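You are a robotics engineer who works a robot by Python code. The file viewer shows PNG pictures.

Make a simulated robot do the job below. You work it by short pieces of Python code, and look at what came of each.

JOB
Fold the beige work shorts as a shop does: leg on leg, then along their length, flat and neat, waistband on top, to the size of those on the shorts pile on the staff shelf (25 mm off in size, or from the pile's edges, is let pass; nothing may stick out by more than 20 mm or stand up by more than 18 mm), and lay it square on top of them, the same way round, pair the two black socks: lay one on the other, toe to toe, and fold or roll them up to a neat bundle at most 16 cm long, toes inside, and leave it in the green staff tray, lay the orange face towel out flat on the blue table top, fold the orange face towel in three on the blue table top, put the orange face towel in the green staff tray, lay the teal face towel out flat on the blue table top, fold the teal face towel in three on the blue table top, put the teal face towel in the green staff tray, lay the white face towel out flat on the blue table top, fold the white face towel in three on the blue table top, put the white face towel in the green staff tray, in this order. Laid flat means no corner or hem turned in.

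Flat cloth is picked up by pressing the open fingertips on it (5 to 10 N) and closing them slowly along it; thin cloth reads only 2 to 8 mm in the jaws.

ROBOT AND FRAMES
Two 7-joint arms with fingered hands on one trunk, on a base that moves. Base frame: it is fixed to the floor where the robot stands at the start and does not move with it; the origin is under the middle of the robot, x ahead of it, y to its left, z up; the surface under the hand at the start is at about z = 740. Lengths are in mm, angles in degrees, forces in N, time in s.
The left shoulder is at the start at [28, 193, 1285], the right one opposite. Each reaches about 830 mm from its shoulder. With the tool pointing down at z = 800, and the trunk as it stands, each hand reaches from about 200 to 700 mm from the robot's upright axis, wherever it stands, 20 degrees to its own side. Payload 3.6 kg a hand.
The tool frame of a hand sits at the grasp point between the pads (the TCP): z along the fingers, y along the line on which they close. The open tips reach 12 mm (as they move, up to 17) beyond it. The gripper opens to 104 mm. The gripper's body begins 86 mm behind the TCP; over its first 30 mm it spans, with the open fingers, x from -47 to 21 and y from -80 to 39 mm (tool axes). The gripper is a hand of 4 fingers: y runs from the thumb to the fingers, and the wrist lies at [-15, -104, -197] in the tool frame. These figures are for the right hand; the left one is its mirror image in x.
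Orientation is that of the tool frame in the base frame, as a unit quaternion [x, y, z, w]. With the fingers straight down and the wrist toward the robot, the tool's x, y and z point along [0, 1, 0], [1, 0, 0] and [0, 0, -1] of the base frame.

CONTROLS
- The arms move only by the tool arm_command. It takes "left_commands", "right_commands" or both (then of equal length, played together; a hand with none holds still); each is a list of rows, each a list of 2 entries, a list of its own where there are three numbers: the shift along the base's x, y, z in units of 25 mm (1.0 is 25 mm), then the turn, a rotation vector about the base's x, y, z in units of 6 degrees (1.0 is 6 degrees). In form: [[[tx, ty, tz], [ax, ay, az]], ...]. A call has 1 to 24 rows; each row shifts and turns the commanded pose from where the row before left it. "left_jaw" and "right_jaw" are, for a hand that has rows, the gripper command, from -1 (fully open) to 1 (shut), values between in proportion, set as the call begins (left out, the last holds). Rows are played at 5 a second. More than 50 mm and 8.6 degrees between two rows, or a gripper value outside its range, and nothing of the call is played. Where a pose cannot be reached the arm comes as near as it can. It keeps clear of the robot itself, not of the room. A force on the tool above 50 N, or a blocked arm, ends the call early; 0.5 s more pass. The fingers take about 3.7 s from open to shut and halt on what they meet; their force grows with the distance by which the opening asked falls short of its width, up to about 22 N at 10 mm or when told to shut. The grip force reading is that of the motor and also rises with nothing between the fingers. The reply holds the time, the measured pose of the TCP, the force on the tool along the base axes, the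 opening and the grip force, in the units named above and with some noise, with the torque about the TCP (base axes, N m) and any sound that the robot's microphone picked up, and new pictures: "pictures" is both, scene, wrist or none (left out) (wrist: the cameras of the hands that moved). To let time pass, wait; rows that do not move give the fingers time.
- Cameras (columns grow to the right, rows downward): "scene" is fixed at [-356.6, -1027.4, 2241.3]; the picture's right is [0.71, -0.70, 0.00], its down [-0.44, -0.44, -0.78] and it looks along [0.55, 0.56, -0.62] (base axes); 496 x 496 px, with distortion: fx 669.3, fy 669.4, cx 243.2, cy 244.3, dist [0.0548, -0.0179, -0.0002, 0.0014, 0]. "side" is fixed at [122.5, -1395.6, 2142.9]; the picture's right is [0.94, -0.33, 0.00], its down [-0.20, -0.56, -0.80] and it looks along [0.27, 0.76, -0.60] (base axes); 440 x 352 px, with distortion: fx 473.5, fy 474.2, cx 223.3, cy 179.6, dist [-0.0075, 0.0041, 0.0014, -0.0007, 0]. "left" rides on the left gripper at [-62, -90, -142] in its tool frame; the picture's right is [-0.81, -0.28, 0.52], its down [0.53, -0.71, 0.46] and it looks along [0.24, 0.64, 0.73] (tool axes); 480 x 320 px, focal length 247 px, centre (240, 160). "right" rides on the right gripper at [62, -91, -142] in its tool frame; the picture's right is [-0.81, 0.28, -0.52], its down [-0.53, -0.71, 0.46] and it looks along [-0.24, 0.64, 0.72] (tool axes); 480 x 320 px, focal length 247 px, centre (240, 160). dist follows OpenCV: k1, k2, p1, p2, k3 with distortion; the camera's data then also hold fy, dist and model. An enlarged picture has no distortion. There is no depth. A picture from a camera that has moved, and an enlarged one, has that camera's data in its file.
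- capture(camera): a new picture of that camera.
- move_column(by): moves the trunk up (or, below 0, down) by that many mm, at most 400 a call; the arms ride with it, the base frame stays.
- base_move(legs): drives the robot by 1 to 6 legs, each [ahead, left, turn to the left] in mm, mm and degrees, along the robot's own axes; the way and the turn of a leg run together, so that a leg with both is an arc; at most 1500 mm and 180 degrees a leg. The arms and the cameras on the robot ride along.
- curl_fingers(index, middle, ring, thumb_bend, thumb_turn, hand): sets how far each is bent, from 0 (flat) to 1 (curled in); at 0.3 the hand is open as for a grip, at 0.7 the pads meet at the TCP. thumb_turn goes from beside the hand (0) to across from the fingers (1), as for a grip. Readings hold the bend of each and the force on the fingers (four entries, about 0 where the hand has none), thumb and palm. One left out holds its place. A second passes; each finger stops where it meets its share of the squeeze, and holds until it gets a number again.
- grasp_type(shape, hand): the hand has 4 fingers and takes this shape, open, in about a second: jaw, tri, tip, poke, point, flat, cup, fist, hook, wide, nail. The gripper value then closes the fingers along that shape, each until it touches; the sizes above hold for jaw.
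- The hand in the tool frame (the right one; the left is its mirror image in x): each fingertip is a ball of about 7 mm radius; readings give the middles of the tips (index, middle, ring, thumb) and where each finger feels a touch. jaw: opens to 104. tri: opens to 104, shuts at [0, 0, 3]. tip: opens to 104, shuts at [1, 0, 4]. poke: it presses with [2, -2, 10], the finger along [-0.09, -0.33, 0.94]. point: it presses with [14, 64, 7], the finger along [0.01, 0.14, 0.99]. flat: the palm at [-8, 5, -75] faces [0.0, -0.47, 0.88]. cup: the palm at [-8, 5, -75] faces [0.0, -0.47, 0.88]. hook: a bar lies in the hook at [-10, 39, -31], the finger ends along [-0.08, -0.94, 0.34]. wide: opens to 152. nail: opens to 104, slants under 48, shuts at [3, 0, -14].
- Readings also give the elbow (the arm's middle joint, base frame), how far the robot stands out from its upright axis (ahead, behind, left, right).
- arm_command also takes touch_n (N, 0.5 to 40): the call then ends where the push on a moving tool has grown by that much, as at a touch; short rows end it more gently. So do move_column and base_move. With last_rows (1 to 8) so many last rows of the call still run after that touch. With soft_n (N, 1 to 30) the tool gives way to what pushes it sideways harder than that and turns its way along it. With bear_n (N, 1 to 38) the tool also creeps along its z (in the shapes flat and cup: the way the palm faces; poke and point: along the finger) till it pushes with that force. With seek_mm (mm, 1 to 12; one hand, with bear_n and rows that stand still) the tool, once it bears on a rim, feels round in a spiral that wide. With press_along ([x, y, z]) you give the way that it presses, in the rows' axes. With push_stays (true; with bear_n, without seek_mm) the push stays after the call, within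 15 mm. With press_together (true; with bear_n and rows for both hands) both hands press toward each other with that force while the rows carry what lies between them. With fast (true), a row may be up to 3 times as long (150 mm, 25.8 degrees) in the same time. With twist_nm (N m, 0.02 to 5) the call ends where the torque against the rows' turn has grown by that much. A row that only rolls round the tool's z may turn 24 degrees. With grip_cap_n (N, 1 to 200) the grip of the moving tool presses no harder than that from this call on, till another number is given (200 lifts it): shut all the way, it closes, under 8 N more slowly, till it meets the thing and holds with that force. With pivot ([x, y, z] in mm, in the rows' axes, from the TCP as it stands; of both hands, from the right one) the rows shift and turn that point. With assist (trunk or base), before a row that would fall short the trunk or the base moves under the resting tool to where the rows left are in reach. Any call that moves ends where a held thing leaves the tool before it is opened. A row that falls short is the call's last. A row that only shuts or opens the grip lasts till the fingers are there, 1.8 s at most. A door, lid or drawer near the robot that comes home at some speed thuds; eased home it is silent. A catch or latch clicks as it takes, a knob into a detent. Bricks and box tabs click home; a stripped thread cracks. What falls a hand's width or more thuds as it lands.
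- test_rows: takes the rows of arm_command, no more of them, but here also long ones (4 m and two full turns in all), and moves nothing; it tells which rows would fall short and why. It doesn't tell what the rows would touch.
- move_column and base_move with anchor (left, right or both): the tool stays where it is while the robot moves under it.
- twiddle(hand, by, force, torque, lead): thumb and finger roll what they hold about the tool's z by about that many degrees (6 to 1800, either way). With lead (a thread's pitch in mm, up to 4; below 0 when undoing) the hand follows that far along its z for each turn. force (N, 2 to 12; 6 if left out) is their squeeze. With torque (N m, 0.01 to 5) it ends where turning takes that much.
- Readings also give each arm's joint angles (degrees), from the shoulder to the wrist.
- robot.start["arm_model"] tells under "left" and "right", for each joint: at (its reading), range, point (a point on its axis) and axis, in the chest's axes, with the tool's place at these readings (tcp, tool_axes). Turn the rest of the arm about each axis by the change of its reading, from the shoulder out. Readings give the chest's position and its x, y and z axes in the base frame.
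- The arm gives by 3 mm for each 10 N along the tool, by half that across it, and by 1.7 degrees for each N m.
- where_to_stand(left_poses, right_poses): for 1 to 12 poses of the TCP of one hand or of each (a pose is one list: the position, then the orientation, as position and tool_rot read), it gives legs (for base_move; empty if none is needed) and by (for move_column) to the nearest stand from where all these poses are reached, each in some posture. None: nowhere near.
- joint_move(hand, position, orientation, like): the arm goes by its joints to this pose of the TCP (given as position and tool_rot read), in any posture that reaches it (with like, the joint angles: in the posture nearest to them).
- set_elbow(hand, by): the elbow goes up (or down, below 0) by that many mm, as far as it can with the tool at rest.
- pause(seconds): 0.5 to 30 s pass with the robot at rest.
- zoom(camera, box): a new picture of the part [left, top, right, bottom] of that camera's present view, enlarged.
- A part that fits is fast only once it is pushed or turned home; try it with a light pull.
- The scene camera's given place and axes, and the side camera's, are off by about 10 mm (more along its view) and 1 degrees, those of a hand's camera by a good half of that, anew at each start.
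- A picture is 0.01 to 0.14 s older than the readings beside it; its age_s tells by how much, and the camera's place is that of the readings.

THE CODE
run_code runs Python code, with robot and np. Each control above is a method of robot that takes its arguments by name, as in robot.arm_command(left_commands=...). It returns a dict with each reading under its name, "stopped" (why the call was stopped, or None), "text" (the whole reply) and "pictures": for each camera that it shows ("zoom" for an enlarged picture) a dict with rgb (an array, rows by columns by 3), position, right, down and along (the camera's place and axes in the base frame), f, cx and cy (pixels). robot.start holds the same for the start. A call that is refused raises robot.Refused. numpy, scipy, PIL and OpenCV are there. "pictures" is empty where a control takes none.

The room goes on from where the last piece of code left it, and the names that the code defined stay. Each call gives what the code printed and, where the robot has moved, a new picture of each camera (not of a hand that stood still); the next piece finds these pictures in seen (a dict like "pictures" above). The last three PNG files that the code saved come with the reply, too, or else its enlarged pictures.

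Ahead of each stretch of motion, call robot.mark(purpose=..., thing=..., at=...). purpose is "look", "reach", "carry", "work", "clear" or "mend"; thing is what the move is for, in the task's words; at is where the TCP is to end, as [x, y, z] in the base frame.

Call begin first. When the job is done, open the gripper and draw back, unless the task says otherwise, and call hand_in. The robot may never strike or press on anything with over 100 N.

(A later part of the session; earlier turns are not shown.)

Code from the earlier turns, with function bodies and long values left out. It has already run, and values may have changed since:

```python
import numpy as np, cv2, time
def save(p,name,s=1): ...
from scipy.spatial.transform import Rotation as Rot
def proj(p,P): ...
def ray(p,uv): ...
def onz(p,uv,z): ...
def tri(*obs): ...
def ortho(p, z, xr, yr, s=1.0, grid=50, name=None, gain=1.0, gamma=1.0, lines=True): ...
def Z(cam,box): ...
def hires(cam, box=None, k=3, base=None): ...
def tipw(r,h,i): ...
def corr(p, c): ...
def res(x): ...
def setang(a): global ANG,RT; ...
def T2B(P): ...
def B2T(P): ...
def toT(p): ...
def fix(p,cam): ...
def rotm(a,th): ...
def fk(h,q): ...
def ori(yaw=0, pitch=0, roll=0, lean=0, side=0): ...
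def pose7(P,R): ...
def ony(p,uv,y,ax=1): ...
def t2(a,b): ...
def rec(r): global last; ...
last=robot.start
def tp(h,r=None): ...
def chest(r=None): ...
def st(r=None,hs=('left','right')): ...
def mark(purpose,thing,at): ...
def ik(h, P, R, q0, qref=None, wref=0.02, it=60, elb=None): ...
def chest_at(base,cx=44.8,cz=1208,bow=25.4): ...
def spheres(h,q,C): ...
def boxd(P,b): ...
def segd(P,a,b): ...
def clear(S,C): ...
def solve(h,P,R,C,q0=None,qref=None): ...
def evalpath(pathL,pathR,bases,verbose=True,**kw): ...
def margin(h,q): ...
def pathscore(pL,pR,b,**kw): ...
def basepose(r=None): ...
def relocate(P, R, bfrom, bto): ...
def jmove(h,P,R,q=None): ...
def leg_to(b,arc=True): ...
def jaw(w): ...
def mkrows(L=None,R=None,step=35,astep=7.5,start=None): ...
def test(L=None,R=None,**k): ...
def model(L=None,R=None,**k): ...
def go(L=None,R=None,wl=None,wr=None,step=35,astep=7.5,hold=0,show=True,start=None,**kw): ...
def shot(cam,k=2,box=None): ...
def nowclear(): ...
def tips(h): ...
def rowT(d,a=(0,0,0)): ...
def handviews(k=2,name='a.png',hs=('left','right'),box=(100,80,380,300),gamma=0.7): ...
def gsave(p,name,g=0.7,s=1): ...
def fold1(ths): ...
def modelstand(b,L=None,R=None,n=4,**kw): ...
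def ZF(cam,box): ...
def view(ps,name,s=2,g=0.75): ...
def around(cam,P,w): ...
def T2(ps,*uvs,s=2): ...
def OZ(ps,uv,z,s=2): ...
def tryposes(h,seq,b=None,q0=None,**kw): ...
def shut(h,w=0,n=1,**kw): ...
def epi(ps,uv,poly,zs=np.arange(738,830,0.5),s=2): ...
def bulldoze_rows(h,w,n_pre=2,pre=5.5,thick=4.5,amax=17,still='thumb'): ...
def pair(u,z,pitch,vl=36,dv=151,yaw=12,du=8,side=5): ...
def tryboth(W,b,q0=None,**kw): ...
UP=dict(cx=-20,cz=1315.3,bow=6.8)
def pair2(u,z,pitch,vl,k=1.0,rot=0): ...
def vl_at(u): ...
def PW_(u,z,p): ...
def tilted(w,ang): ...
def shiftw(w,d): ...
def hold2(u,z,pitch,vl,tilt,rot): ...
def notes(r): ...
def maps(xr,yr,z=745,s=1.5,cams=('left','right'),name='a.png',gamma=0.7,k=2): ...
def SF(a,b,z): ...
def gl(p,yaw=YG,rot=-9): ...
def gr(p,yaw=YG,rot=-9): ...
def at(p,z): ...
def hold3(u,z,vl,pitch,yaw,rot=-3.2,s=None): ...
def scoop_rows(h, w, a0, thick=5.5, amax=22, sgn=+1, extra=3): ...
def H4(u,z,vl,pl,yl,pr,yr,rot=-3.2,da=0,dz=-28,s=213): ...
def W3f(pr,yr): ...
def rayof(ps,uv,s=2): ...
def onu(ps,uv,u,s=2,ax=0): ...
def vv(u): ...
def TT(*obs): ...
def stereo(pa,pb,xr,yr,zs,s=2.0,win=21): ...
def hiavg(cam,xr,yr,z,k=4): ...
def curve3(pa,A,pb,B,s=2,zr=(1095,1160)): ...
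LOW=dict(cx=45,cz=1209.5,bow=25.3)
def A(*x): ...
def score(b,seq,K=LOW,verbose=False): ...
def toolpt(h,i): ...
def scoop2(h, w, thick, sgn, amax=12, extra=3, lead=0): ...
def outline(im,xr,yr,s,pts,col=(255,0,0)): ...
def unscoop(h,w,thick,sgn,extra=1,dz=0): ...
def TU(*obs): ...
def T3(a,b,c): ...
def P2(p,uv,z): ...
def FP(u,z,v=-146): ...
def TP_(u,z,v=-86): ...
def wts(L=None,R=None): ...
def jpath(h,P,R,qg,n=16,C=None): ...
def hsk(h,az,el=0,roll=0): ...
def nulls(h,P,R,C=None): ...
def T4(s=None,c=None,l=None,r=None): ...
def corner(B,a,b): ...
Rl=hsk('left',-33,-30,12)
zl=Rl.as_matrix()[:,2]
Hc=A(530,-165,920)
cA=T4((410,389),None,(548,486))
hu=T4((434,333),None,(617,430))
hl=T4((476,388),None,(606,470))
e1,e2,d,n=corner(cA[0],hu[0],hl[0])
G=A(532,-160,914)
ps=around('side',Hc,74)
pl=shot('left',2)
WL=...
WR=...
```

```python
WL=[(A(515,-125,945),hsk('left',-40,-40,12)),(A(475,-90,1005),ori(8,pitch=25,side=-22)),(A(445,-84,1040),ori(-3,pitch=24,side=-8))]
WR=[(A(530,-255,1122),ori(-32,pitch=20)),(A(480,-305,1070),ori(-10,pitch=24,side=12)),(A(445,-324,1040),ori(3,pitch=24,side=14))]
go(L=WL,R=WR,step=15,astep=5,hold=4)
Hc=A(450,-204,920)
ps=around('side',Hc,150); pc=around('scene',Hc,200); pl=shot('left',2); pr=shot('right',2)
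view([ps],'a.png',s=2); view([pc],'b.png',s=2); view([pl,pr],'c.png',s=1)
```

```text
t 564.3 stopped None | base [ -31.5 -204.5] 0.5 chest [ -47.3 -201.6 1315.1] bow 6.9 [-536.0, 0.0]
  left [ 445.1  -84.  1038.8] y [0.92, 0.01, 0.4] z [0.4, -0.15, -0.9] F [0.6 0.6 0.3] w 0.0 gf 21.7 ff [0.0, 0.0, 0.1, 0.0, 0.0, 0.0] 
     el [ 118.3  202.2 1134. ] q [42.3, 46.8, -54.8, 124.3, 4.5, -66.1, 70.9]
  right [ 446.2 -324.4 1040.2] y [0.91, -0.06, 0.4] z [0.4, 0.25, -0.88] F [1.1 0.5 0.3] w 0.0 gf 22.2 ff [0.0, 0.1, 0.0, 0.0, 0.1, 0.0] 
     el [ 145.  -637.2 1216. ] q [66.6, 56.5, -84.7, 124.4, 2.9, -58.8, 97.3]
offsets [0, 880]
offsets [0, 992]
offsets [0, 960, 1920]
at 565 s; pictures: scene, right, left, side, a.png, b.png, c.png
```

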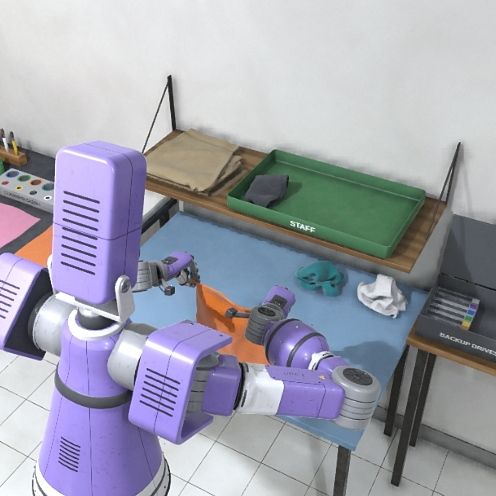

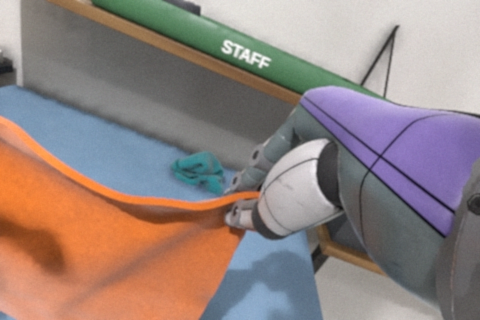

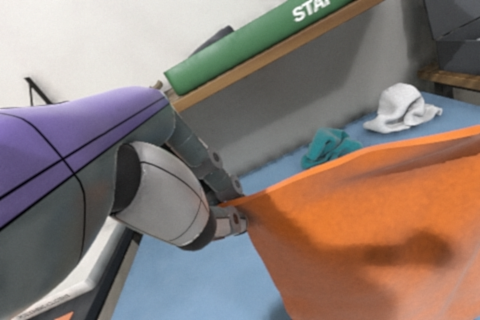

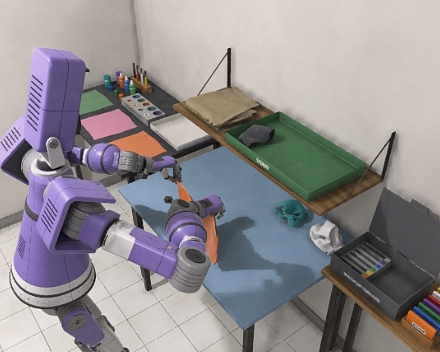

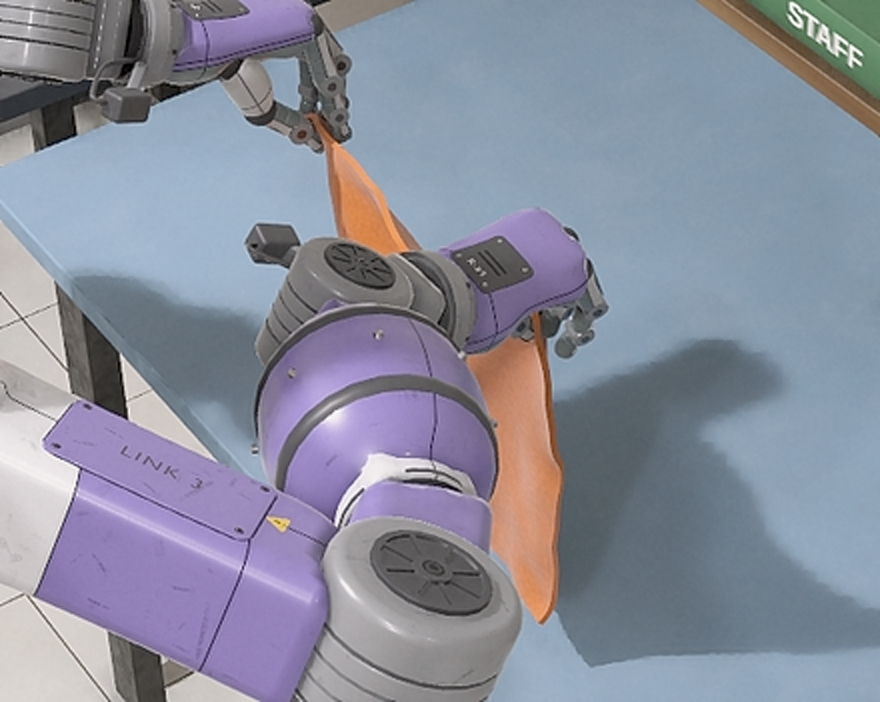

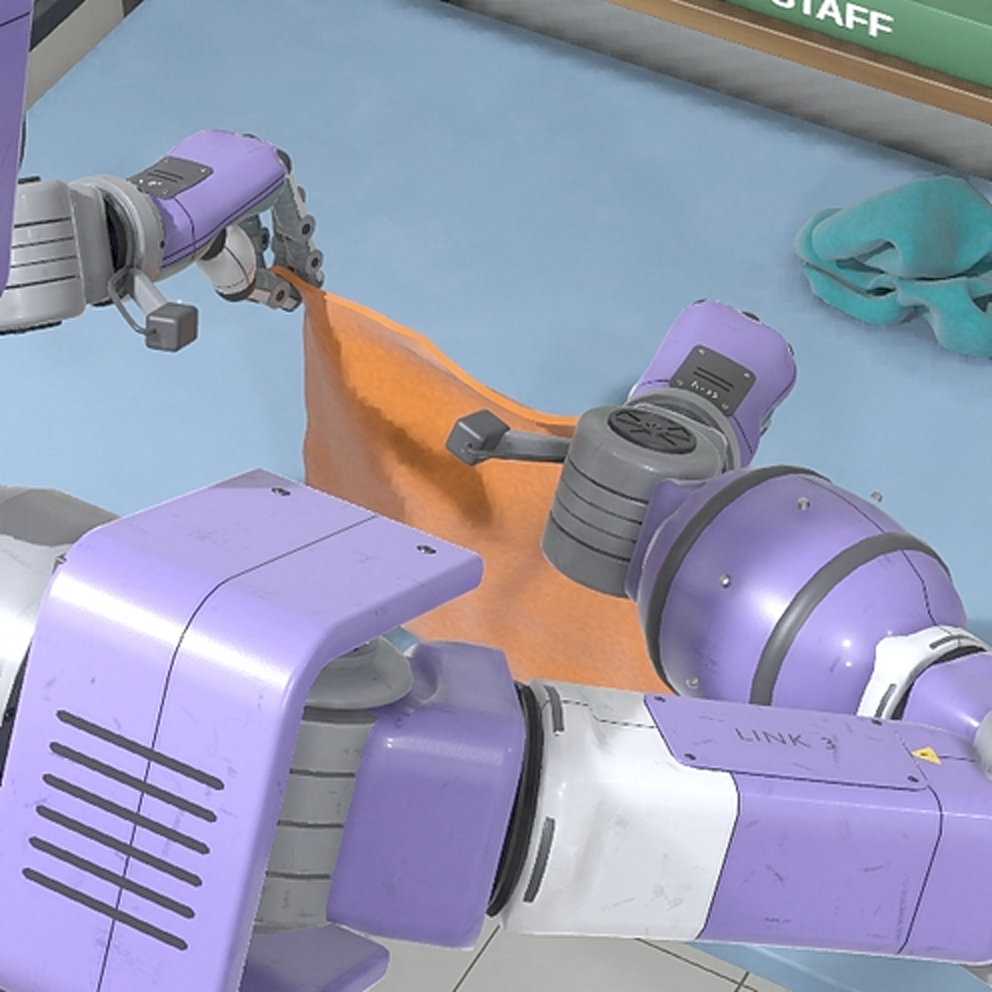

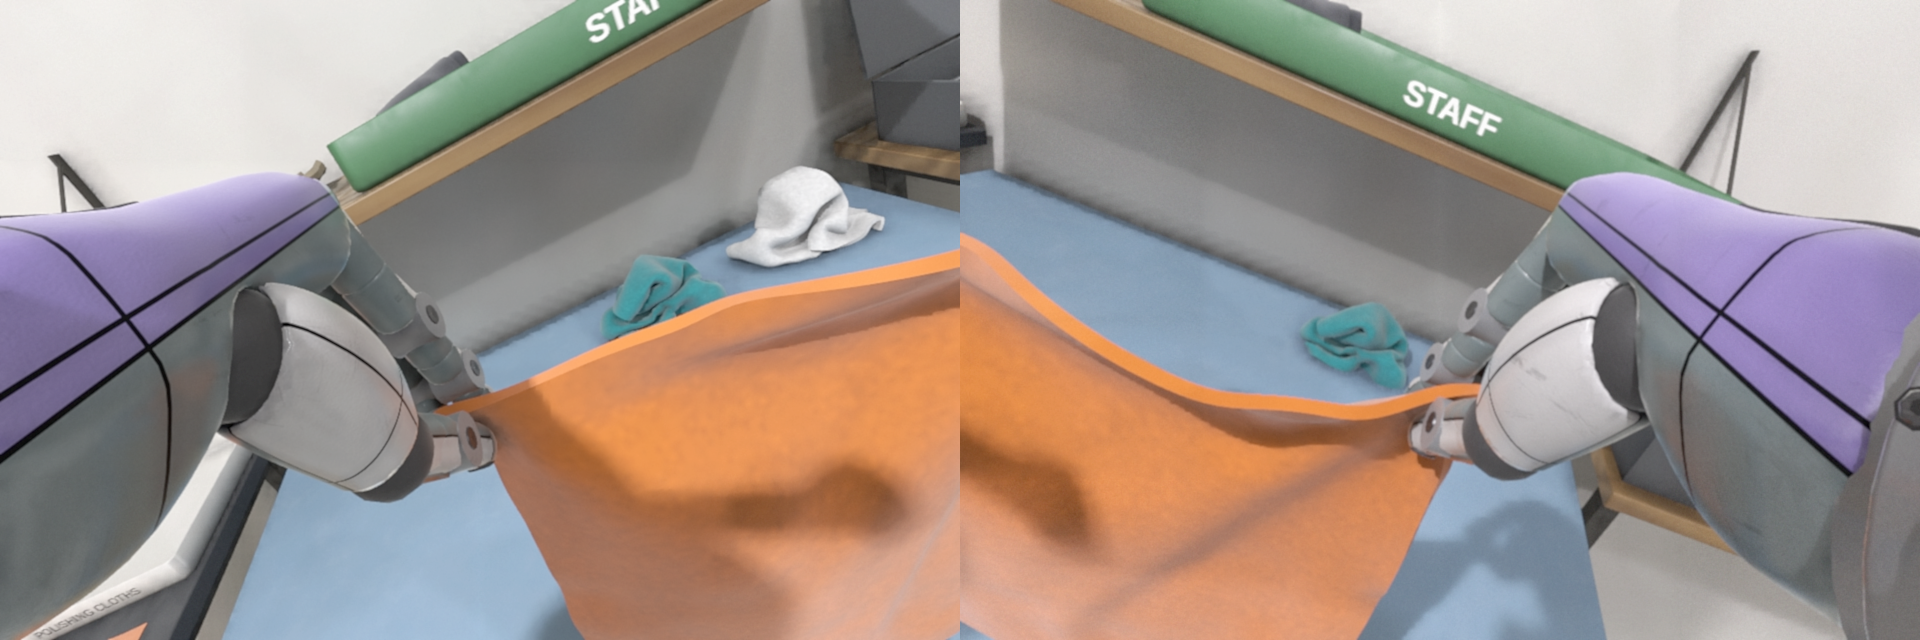

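```python
VC=-204
def PP(u,z,half,pitch,yaw=0,side=0,vc=None,dl=(0,0,0),dr=(0,0,0)):
    vc=VC if vc is None else vc
    return ((A(u,vc+half,z)+A(*dl),ori(yaw,pitch=pitch,side=-side)),(A(u,vc-half,z)+A(*dr),ori(-yaw,pitch=pitch,side=side)))
print(np.round(onu([ps],(543,625),450,ax=0)) if False else '')
d=ray(ps,(543/2,625/2)); o=ps['position']
for u in (440,455,470): print(np.round(o+d*(u-o[0])/d[0]))
print(score([-31.5,-204.6,0.5],[PP(385,1025,123,22,0,10),PP(490,895,123,10,0,10)],UP,True))
print(score([75,-204.6,0.5],[PP(600,791,123,10,0,10),PP(680,760,123,-30,10,10),PP(705,765,128,-28,15,10),PP(705,810,128,-10,10,5),PP(440,750,122,3),PP(610,765,122,-32)],LOW,True))
```

```text
[ 440. -329.  775.]
[ 455. -308.  746.]
[ 470. -286.  718.]
l e0 [21, 41, -38, 134, -1, -71, 62] ('table', 7, 332) b105 | r e0 [20, 41, -37, 134, -1, -72, 62] ('table', 7, 332) b104 | arms 106
l e0 [34, 30, -44, 92, 13, -52, 51] ('table', 7, 211) b145 | r e0 [34, 31, -44, 93, 13, -52, 52] ('table', 7, 211) b145 | arms 115
{'e': 0, 'env': 211, 'body': 104, 'jm': 10, 'arms': 106}
l e0 [42, 32, -39, 107, 8, -58, 52] ('table', 7, 107) b168 | r e0 [41, 33, -38, 107, 8, -58, 53] ('table', 7, 107) b168 | arms 115
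l e1 [79, 5, -26, 33, 32, -75, 18] ('shelf', 5, 40) b132 | r e1 [78, 7, -27, 35, 33, -76, 19] ('shelf', 5, 40) b136 | arms 129
l e3 [87, 1, -22, 17, 28, -67, 18] ('shelf', 5, 32) b116 | r e2 [85, 3, -23, 21, 29, -69, 19] ('shelf', 5, 32) b122 | arms 137
l e0 [70, 15, -36, 68, 23, -75, 37] ('shelf', 5, 32) b157 | r e0 [69, 16, -36, 69, 23, -76, 38] ('shelf', 5, 32) b159 | arms 87
l e0 [23, 36, -44, 126, -9, -73, 57] ('table', 7, 75) b107 | r e0 [22, 37, -43, 126, -10, -73, 57] ('table', 7, 75) b105 | arms 68
l e0 [67, 13, -38, 65, 31, -90, 26] ('shelf', 5, 60) b158 | r e0 [67, 15, -37, 67, 31, -91, 27] ('shelf', 5, 60) b160 | arms 68
{'e': 3, 'env': 32, 'body': 105, 'jm': 15, 'arms': 68}
at 565 s; pictures: none, as the robot has not moved
```

```python
mark('work','orange face towel',A(740,-204,757))
W=[PP(452,1014,123,23,0,10),PP(480,985,123.5,20,0,10),PP(570,897,123.5,10,0,10)]
go(L=[w[0] for w in W],R=[w[1] for w in W],step=16,astep=5)
Hc=A(520,-204,800)
ps=around('side',Hc,150); pc=around('scene',Hc,200); pl=shot('left',2); pr=shot('right',2)
view([ps],'a.png',s=2); view([pc],'b.png',s=2); view([pl,pr],'c.png',s=1)
```

```text
t 568.6 stopped None | base [ -31.5 -204.6] 0.5 chest [ -48.5 -201.6 1315.6] bow 6.7 [-536.0, 0.0]
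  left [570.6 -80.9 897.5] y [0.98, 0.03, 0.18] z [0.18, -0.16, -0.97] F [0.4 0.2 0. ] w 0.0 gf 22.3 ff [0.0, 0.0, 0.1, 0.0, 0.0, 0.1] 
     el [ 190.8  111.1 1125. ] q [53.4, 27.0, -61.6, 70.5, 21.8, -41.9, 55.9]
  right [ 570.2 -327.6  897.4] y [0.98, -0.02, 0.18] z [0.18, 0.17, -0.97] F [ 0.4 -0.1  0.2] w 0.0 gf 22.0 ff [0.0, 0.0, 0.1, 0.0, 0.0, 0.0] 
     el [ 222.8 -533.4 1187. ] q [70.1, 32.0, -92.8, 71.3, 24.8, -34.3, 80.5]
offsets [0, 880]
offsets [0, 992]
offsets [0, 960, 1920]
at 569 s; pictures: scene, right, left, side, a.png, b.png, c.png
```

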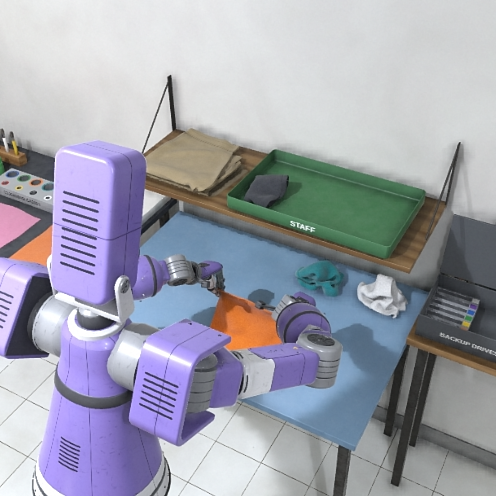

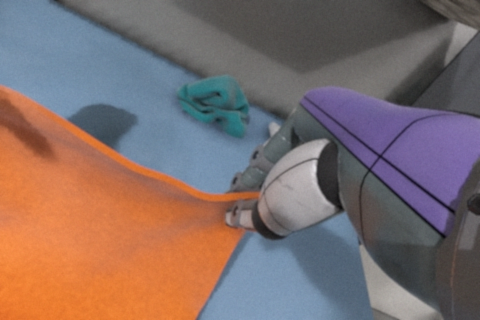

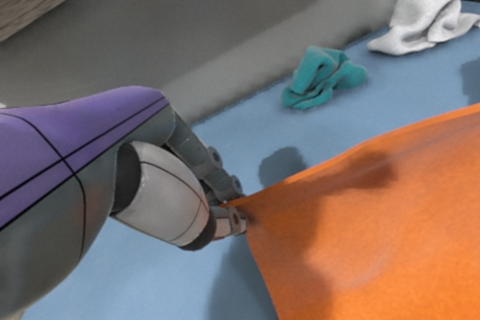

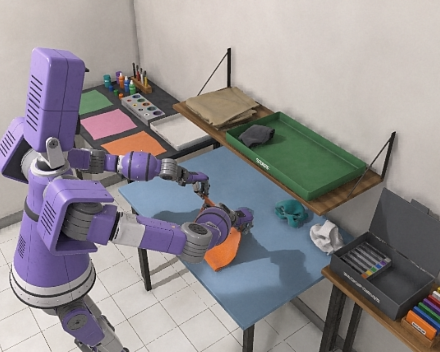

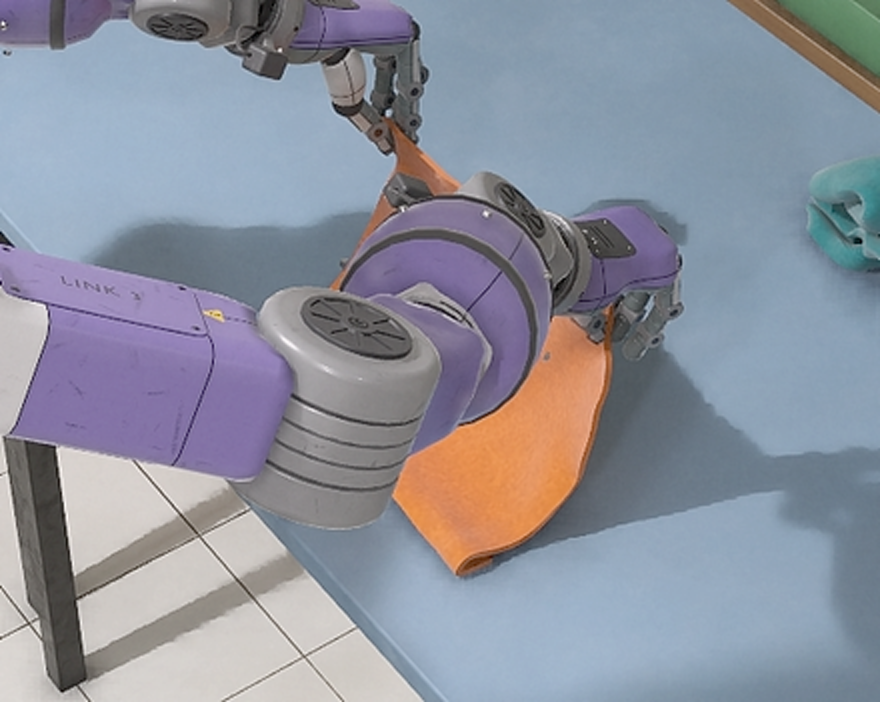

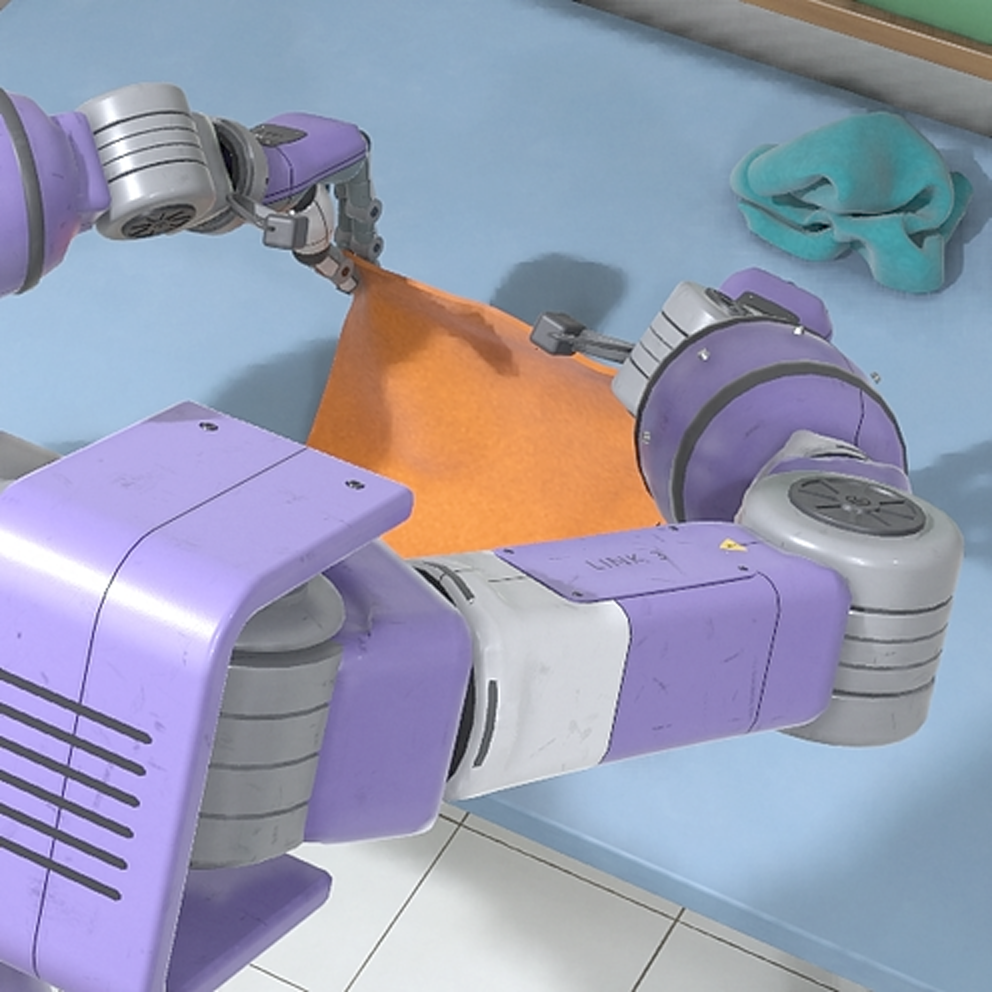

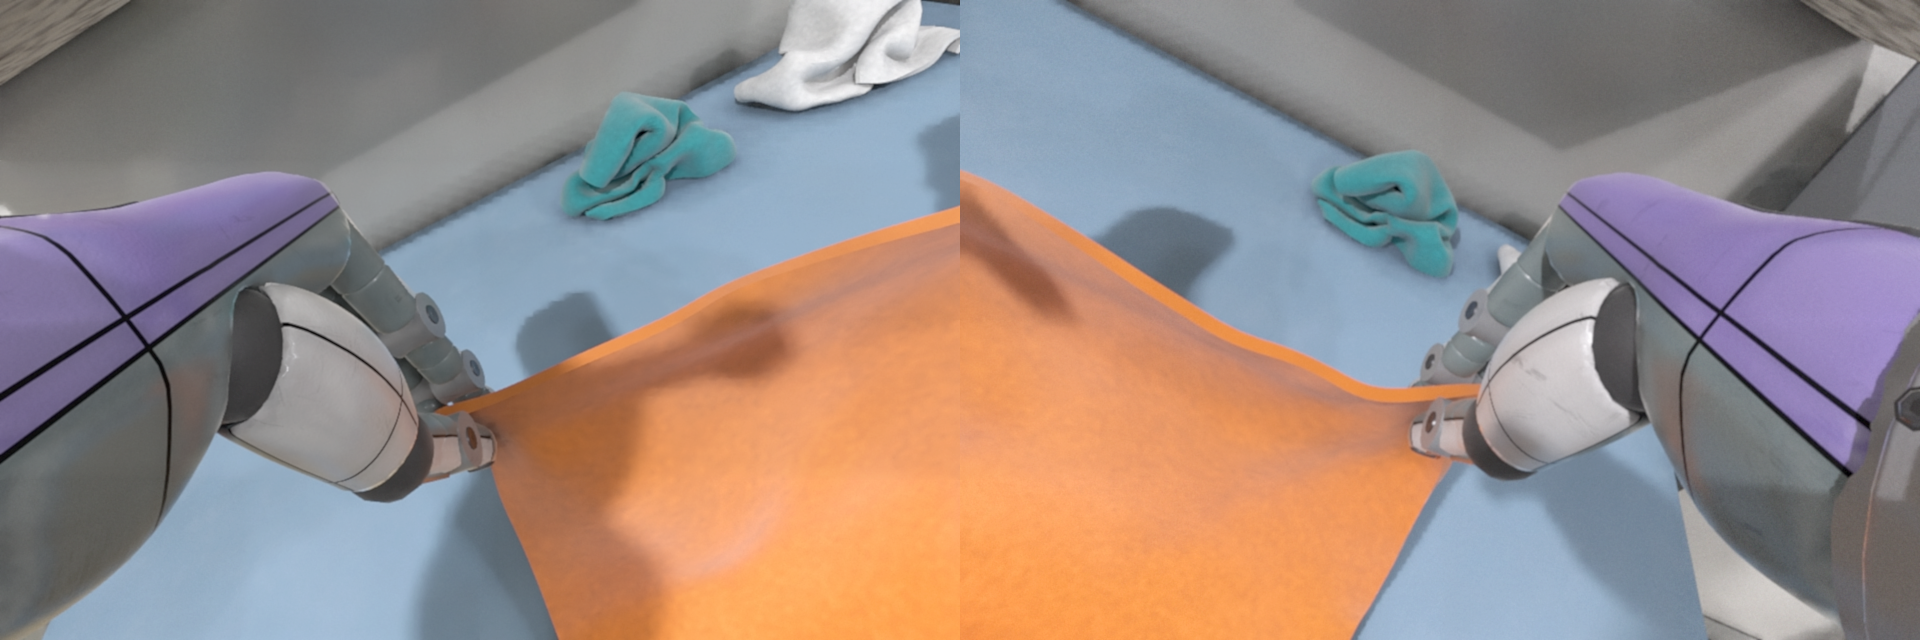

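```python
print(P2(ps,(458,575),743),P2(ps,(494,566),743))
r=rec(robot.base_move(legs=[[80,0,0]])); print(notes(r)); st()
Hc=A(520,-280,760)
ps=around('side',Hc,110); pc=around('scene',A(520,-204,760),200)
view([ps],'a.png',s=2); view([pc],'b.png',s=2)
```

```text
[ 439. -334.  743.] [ 463. -342.  743.]
[]
t 570.8 stopped None | base [  53.3 -204.3] 0.5 chest [  32.1 -201.3 1315.6] bow 6.6 [-537.0, 0.0]
  left [651.3 -80.3 897.9] y [0.98, 0.03, 0.18] z [0.18, -0.16, -0.97] F [ 0.4  0.2 -0.1] w 0.0 gf 22.4 ff [0.0, 0.0, 0.0, 0.0, 0.0, 0.1] 
     el [ 271.5  111.5 1125. ] q [53.4, 27.0, -61.6, 70.4, 22.1, -41.8, 55.9]
  right [ 650.8 -327.5  897.8] y [0.98, -0.03, 0.18] z [0.18, 0.17, -0.97] F [ 0.4 -0.5  0.2] w 0.0 gf 22.4 ff [0.0, 0.0, 0.1, 0.0, 0.1, 0.0] 
     el [ 303.4 -533.  1187. ] q [70.1, 32.0, -92.8, 71.4, 24.6, -34.3, 80.6]
offsets [0, 880]
offsets [0, 992]
at 572 s; pictures: scene, right, left, side, a.png, b.png
```

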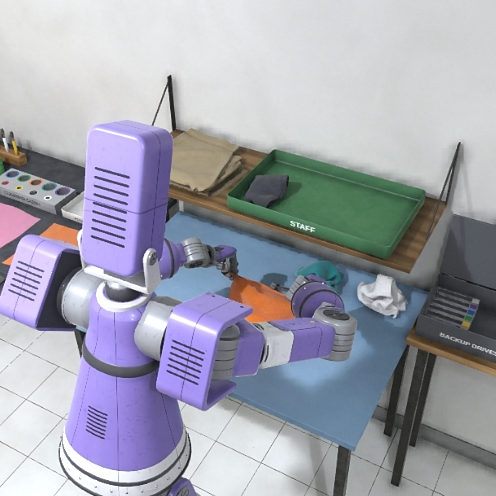

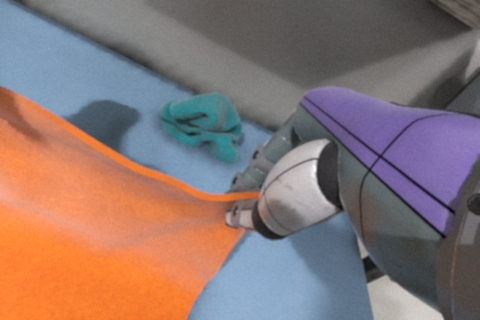

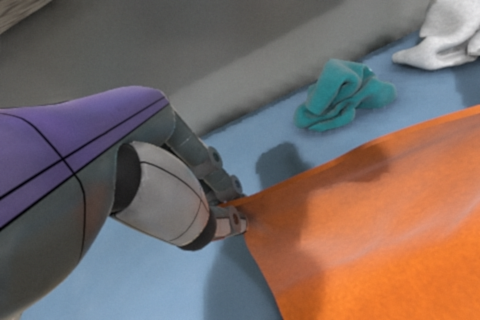

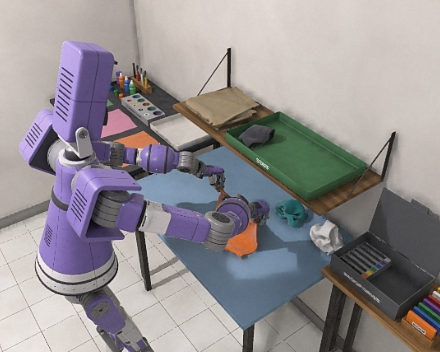

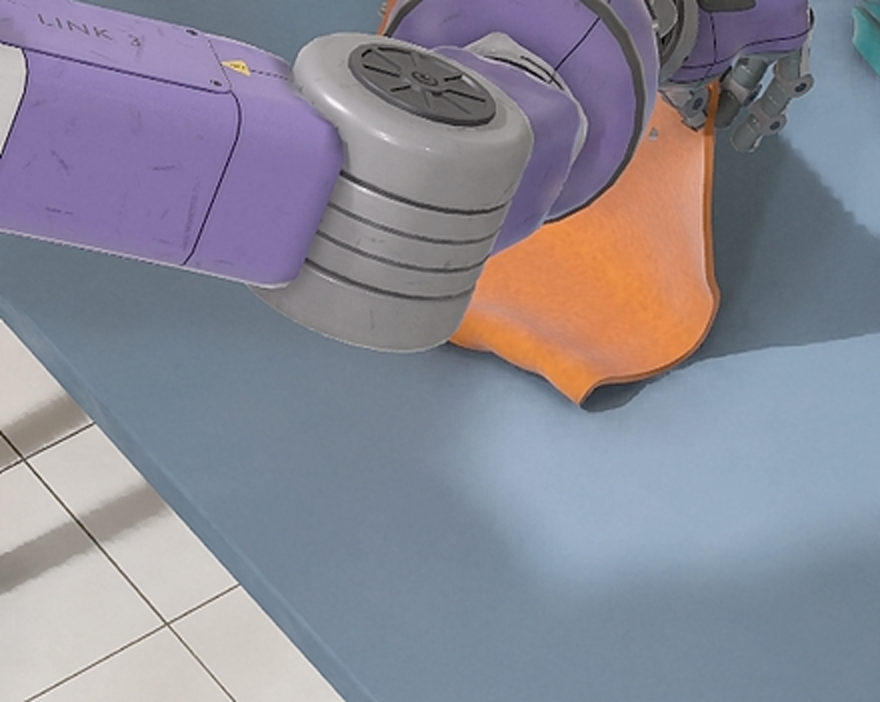

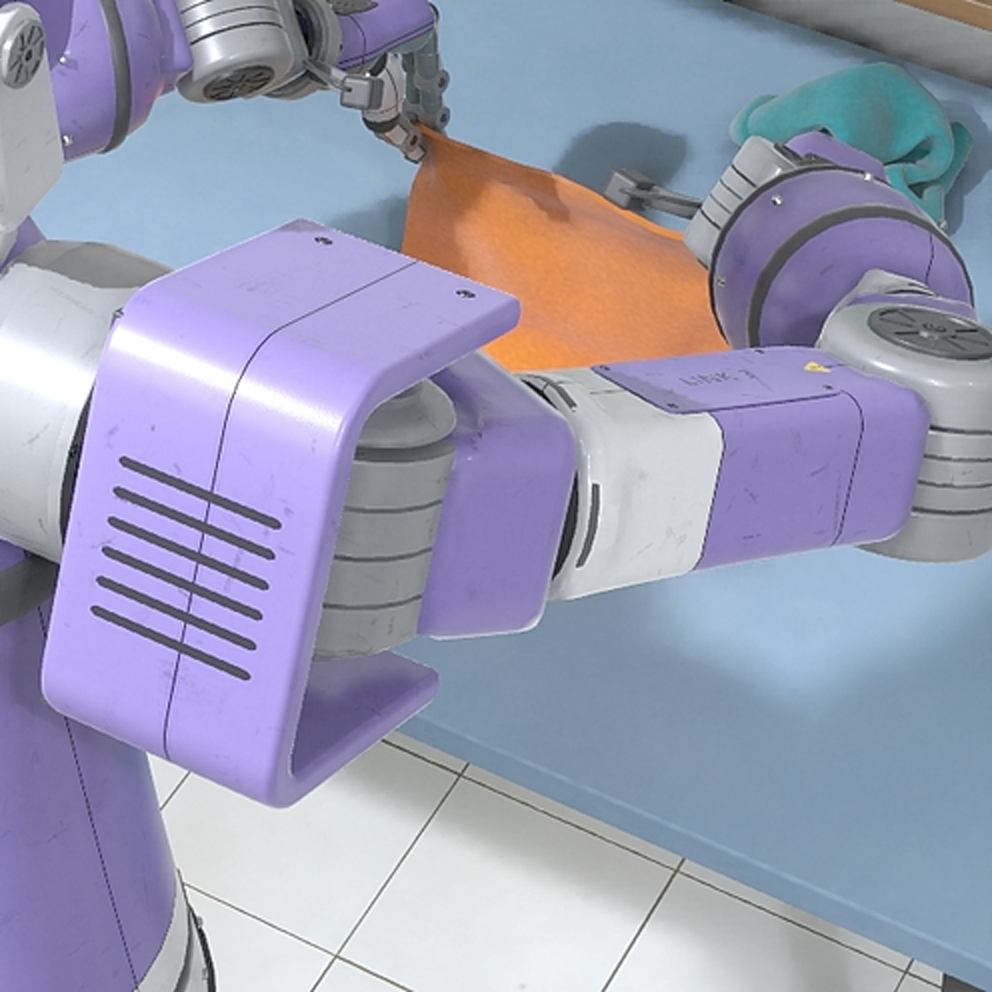

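```python
print(P2(ps,(583,405),743),P2(ps,(450,342),743),P2(ps,(700,350),743))
ps=around('side',A(550,-310,750),74); view([ps],'a.png',s=2)
pl=shot('left',2); pr=shot('right',2); view([pl,pr],'c.png',s=1)
```

```text
[ 565. -338.  743.] [ 537. -262.  743.] [ 637. -344.  743.]
offsets [0, 880]
offsets [0, 960, 1920]
at 572 s; pictures: a.png, c.png
```

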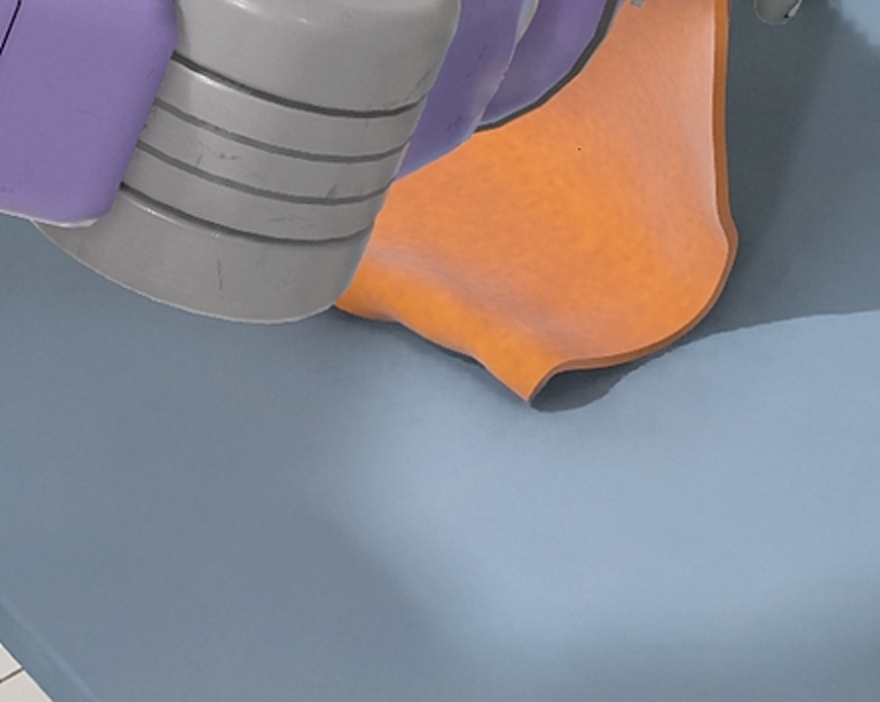

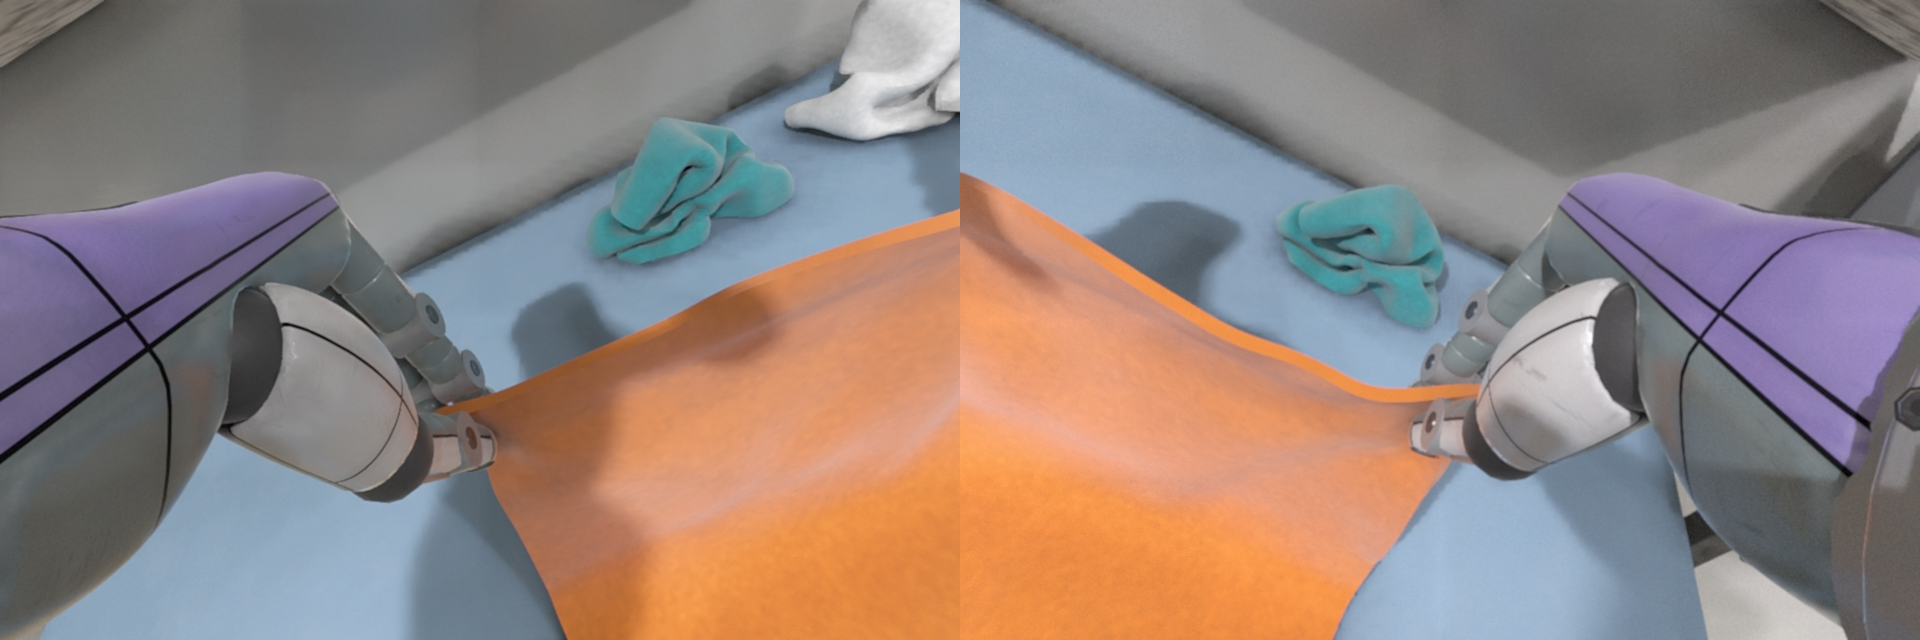

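```python
W1=[PP(640,960,123.5,28,0,10),PP(645,1022,123.5,44,0,10),PP(672,1022,123.5,52,0,10)]
W2=[PP(655,1004,123.5,52,0,10),PP(615,970,123.5,50,-4,10),PP(520,872,123.5,46,-14,10),PP(452,795,123.5,42,-26,8),PP(424,760,123.5,40,-32,6)]
print(score([53.3,-204.3,0.5],W1+W2,UP,True))
model(L=[w[0] for w in W1+W2],R=[w[1] for w in W1+W2])
```

```text
l e0 [35, 25, -40, 90, -5, -43, 58] ('shelf', 7, 109) b140 | r e0 [34, 26, -39, 91, -5, -44, 58] ('shelf', 7, 109) b140 | arms 102
l e0 [29, 22, -32, 96, -26, -38, 65] ('shelf', 7, 121) b117 | r e0 [28, 22, -32, 97, -27, -38, 66] ('shelf', 7, 121) b117 | arms 87
l e0 [27, 12, -24, 87, -45, -25, 73] ('shelf', 7, 100) b93 | r e0 [27, 14, -25, 87, -46, -26, 74] ('shelf', 7, 100) b96 | arms 79
l e0 [23, 10, -22, 88, -50, -23, 74] ('shelf', 7, 119) b75 | r e0 [23, 13, -23, 89, -50, -25, 77] ('shelf', 7, 119) b81 | arms 78
l e0 [13, 5, -11, 91, -30, -11, 46] ('shelf', 7, 163) b31 | r e0 [12, 5, -10, 92, -31, -11, 47] ('shelf', 7, 163) b30 | arms 104
l e0 [0, 13, -13, 88, -10, 7, 30] ('table', 7, 133) b27 | r e0 [-1, 12, -12, 89, -10, 7, 30] ('table', 7, 133) b25 | arms 167
l e0 [0, 23, -25, 76, -2, 23, 27] ('table', 7, 62) b61 | r e0 [-1, 23, -24, 77, -2, 23, 27] ('table', 7, 62) b60 | arms 224
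l e0 [2, 26, -32, 69, -2, 29, 26] ('table', 7, 35) b72 | r e0 [1, 26, -31, 70, -2, 29, 26] ('table', 7, 35) b71 | arms 220
{'e': 0, 'env': 35, 'body': 25, 'jm': 28, 'arms': 78}
model left env (10, 'table', 10, 15) body 109 err 0 jm 2 q [24.0, 39.0, -79.0, 69.0, -118.0, -42.0, 170.0]
model right env (10, 'table', 10, 15) body 139 err 0 jm 6 q [37.0, 39.0, -103.0, 69.0, -99.0, -53.0, 166.0]
at 572 s; pictures: none, as the robot has not moved
```

```python
def track(b,K,seq,q0=None,n=4,verbose=True):
    C=chest_at(b,**K); out={}
    for i,h in enumerate(('left','right')):
        q=np.array(last[h+'_joint angles']) if q0 is None else np.array(q0,float); prev=None; res=[]
        for w in seq:
            if w[i] is None: continue
            P,R=w[i]; ps_=[(P,R)] if prev is None else [(prev[0]+(P-prev[0])*t,Rot.from_rotvec((R*prev[1].inv()).as_rotvec()*t)*prev[1]) for t in np.linspace(0,1,n+1)[1:]]
            for a,r in ps_: q,e=solve(h,a,r,C,q,q)
            S=spheres(h,q,C); cl,bd=clear(S,C); res.append(f"{np.round(q).astype(int).tolist()} e{e:.0f} {cl[0]}{cl[1]}:{cl[2]} b{bd}"); prev=(P,R)
        out[h]=res
    for a,b_ in zip(out['left'] or out['right'],out['right'] or out['left']): print(a,'|',b_)
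W0=[(tp('left'),tp('right'))]
W2=[PP(655,1004,123.5,50,0,10),PP(615,970,123.5,46,-4,10),PP(520,872,123.5,38,-14,8),PP(452,795,123.5,34,-24,6),PP(424,760,123.5,34,-28,4)]
track([53.3,-204.3,0.5],LOW,W0+W1+W2)
```

```text
[69, 38, -52, 103, 25, -65, 57] e0 shelf8:77 b185 | [91, 46, -83, 104, 29, -56, 78] e0 shelf8:78 b176
[63, 41, -49, 117, 4, -65, 68] e0 shelf9:59 b192 | [87, 51, -80, 118, 5, -64, 91] e0 shelf9:59 b184
[61, 40, -48, 123, -13, -65, 73] e0 shelf9:37 b177 | [86, 51, -79, 123, -12, -70, 97] e0 shelf9:37 b182
[59, 37, -48, 116, -27, -57, 79] e0 shelf9:17 b191 | [83, 47, -79, 116, -25, -68, 102] e0 shelf9:17 b184
[56, 38, -48, 118, -27, -58, 79] e0 shelf9:36 b184 | [81, 49, -80, 119, -25, -69, 103] e0 shelf9:36 b187
[50, 44, -49, 123, -27, -55, 82] e0 shelf9:83 b170 | [77, 54, -83, 124, -28, -66, 105] e0 shelf9:83 b178
[34, 54, -52, 126, -39, -42, 91] e0 table10:126 b145 | [66, 61, -91, 126, -44, -56, 112] e0 table10:126 b160
[21, 56, -51, 120, -60, -29, 105] e0 table10:53 b136 | [58, 62, -97, 120, -63, -49, 122] e0 table10:53 b156
[17, 54, -50, 114, -77, -25, 115] e0 table10:20 b132 | [55, 61, -100, 115, -72, -48, 126] e0 table10:20 b155
at 572 s; pictures: none, as the robot has not moved
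```

```python
mark('mend','orange face towel',A(672,-204,1022))
r=rec(robot.move_column(by=-104,anchor='both')); print(notes(r))
W1=[PP(638,960,123.5,28,0,10),PP(645,1020,123.5,44,0,10),PP(672,1024,123.5,52,0,10)]
go(L=[w[0] for w in W1],R=[w[1] for w in W1],step=13,astep=4,hold=4)
Hc=A(660,-250,850)
ps=around('side',Hc,130); pc=around('scene',A(660,-204,850),180)
view([ps],'a.png',s=2); view([pc],'b.png',s=2)
```

```text
[]
t 578.2 stopped None | base [  53.5 -204.4] 0.5 chest [  95.4 -201.  1209.9] bow 25.2 [-433.0, 104.0]
  left [ 671.7  -80.7 1022.1] y [0.62, 0.13, 0.77] z [0.79, -0.1, -0.61] F [1.5 1.2 0.6] w 0.0 gf 22.0 ff [0.0, 0.0, 0.1, 0.0, 0.1, 0.0] 
     el [274.4 158.7 991. ] q [58.5, 36.0, -47.2, 115.1, -26.3, -57.4, 78.2]
  right [ 670.7 -327.2 1022. ] y [0.62, -0.14, 0.77] z [0.79, 0.11, -0.61] F [1.3 1.5 1.1] w 0.0 gf 22.2 ff [0.1, 0.0, 0.0, 0.1, 0.0, 0.1] 
     el [ 315.3 -603.6 1084. ] q [83.4, 47.6, -79.3, 115.9, -24.5, -66.6, 102.6]
offsets [0, 880]
offsets [0, 992]
at 580 s; pictures: scene, right, left, side, a.png, b.png
```

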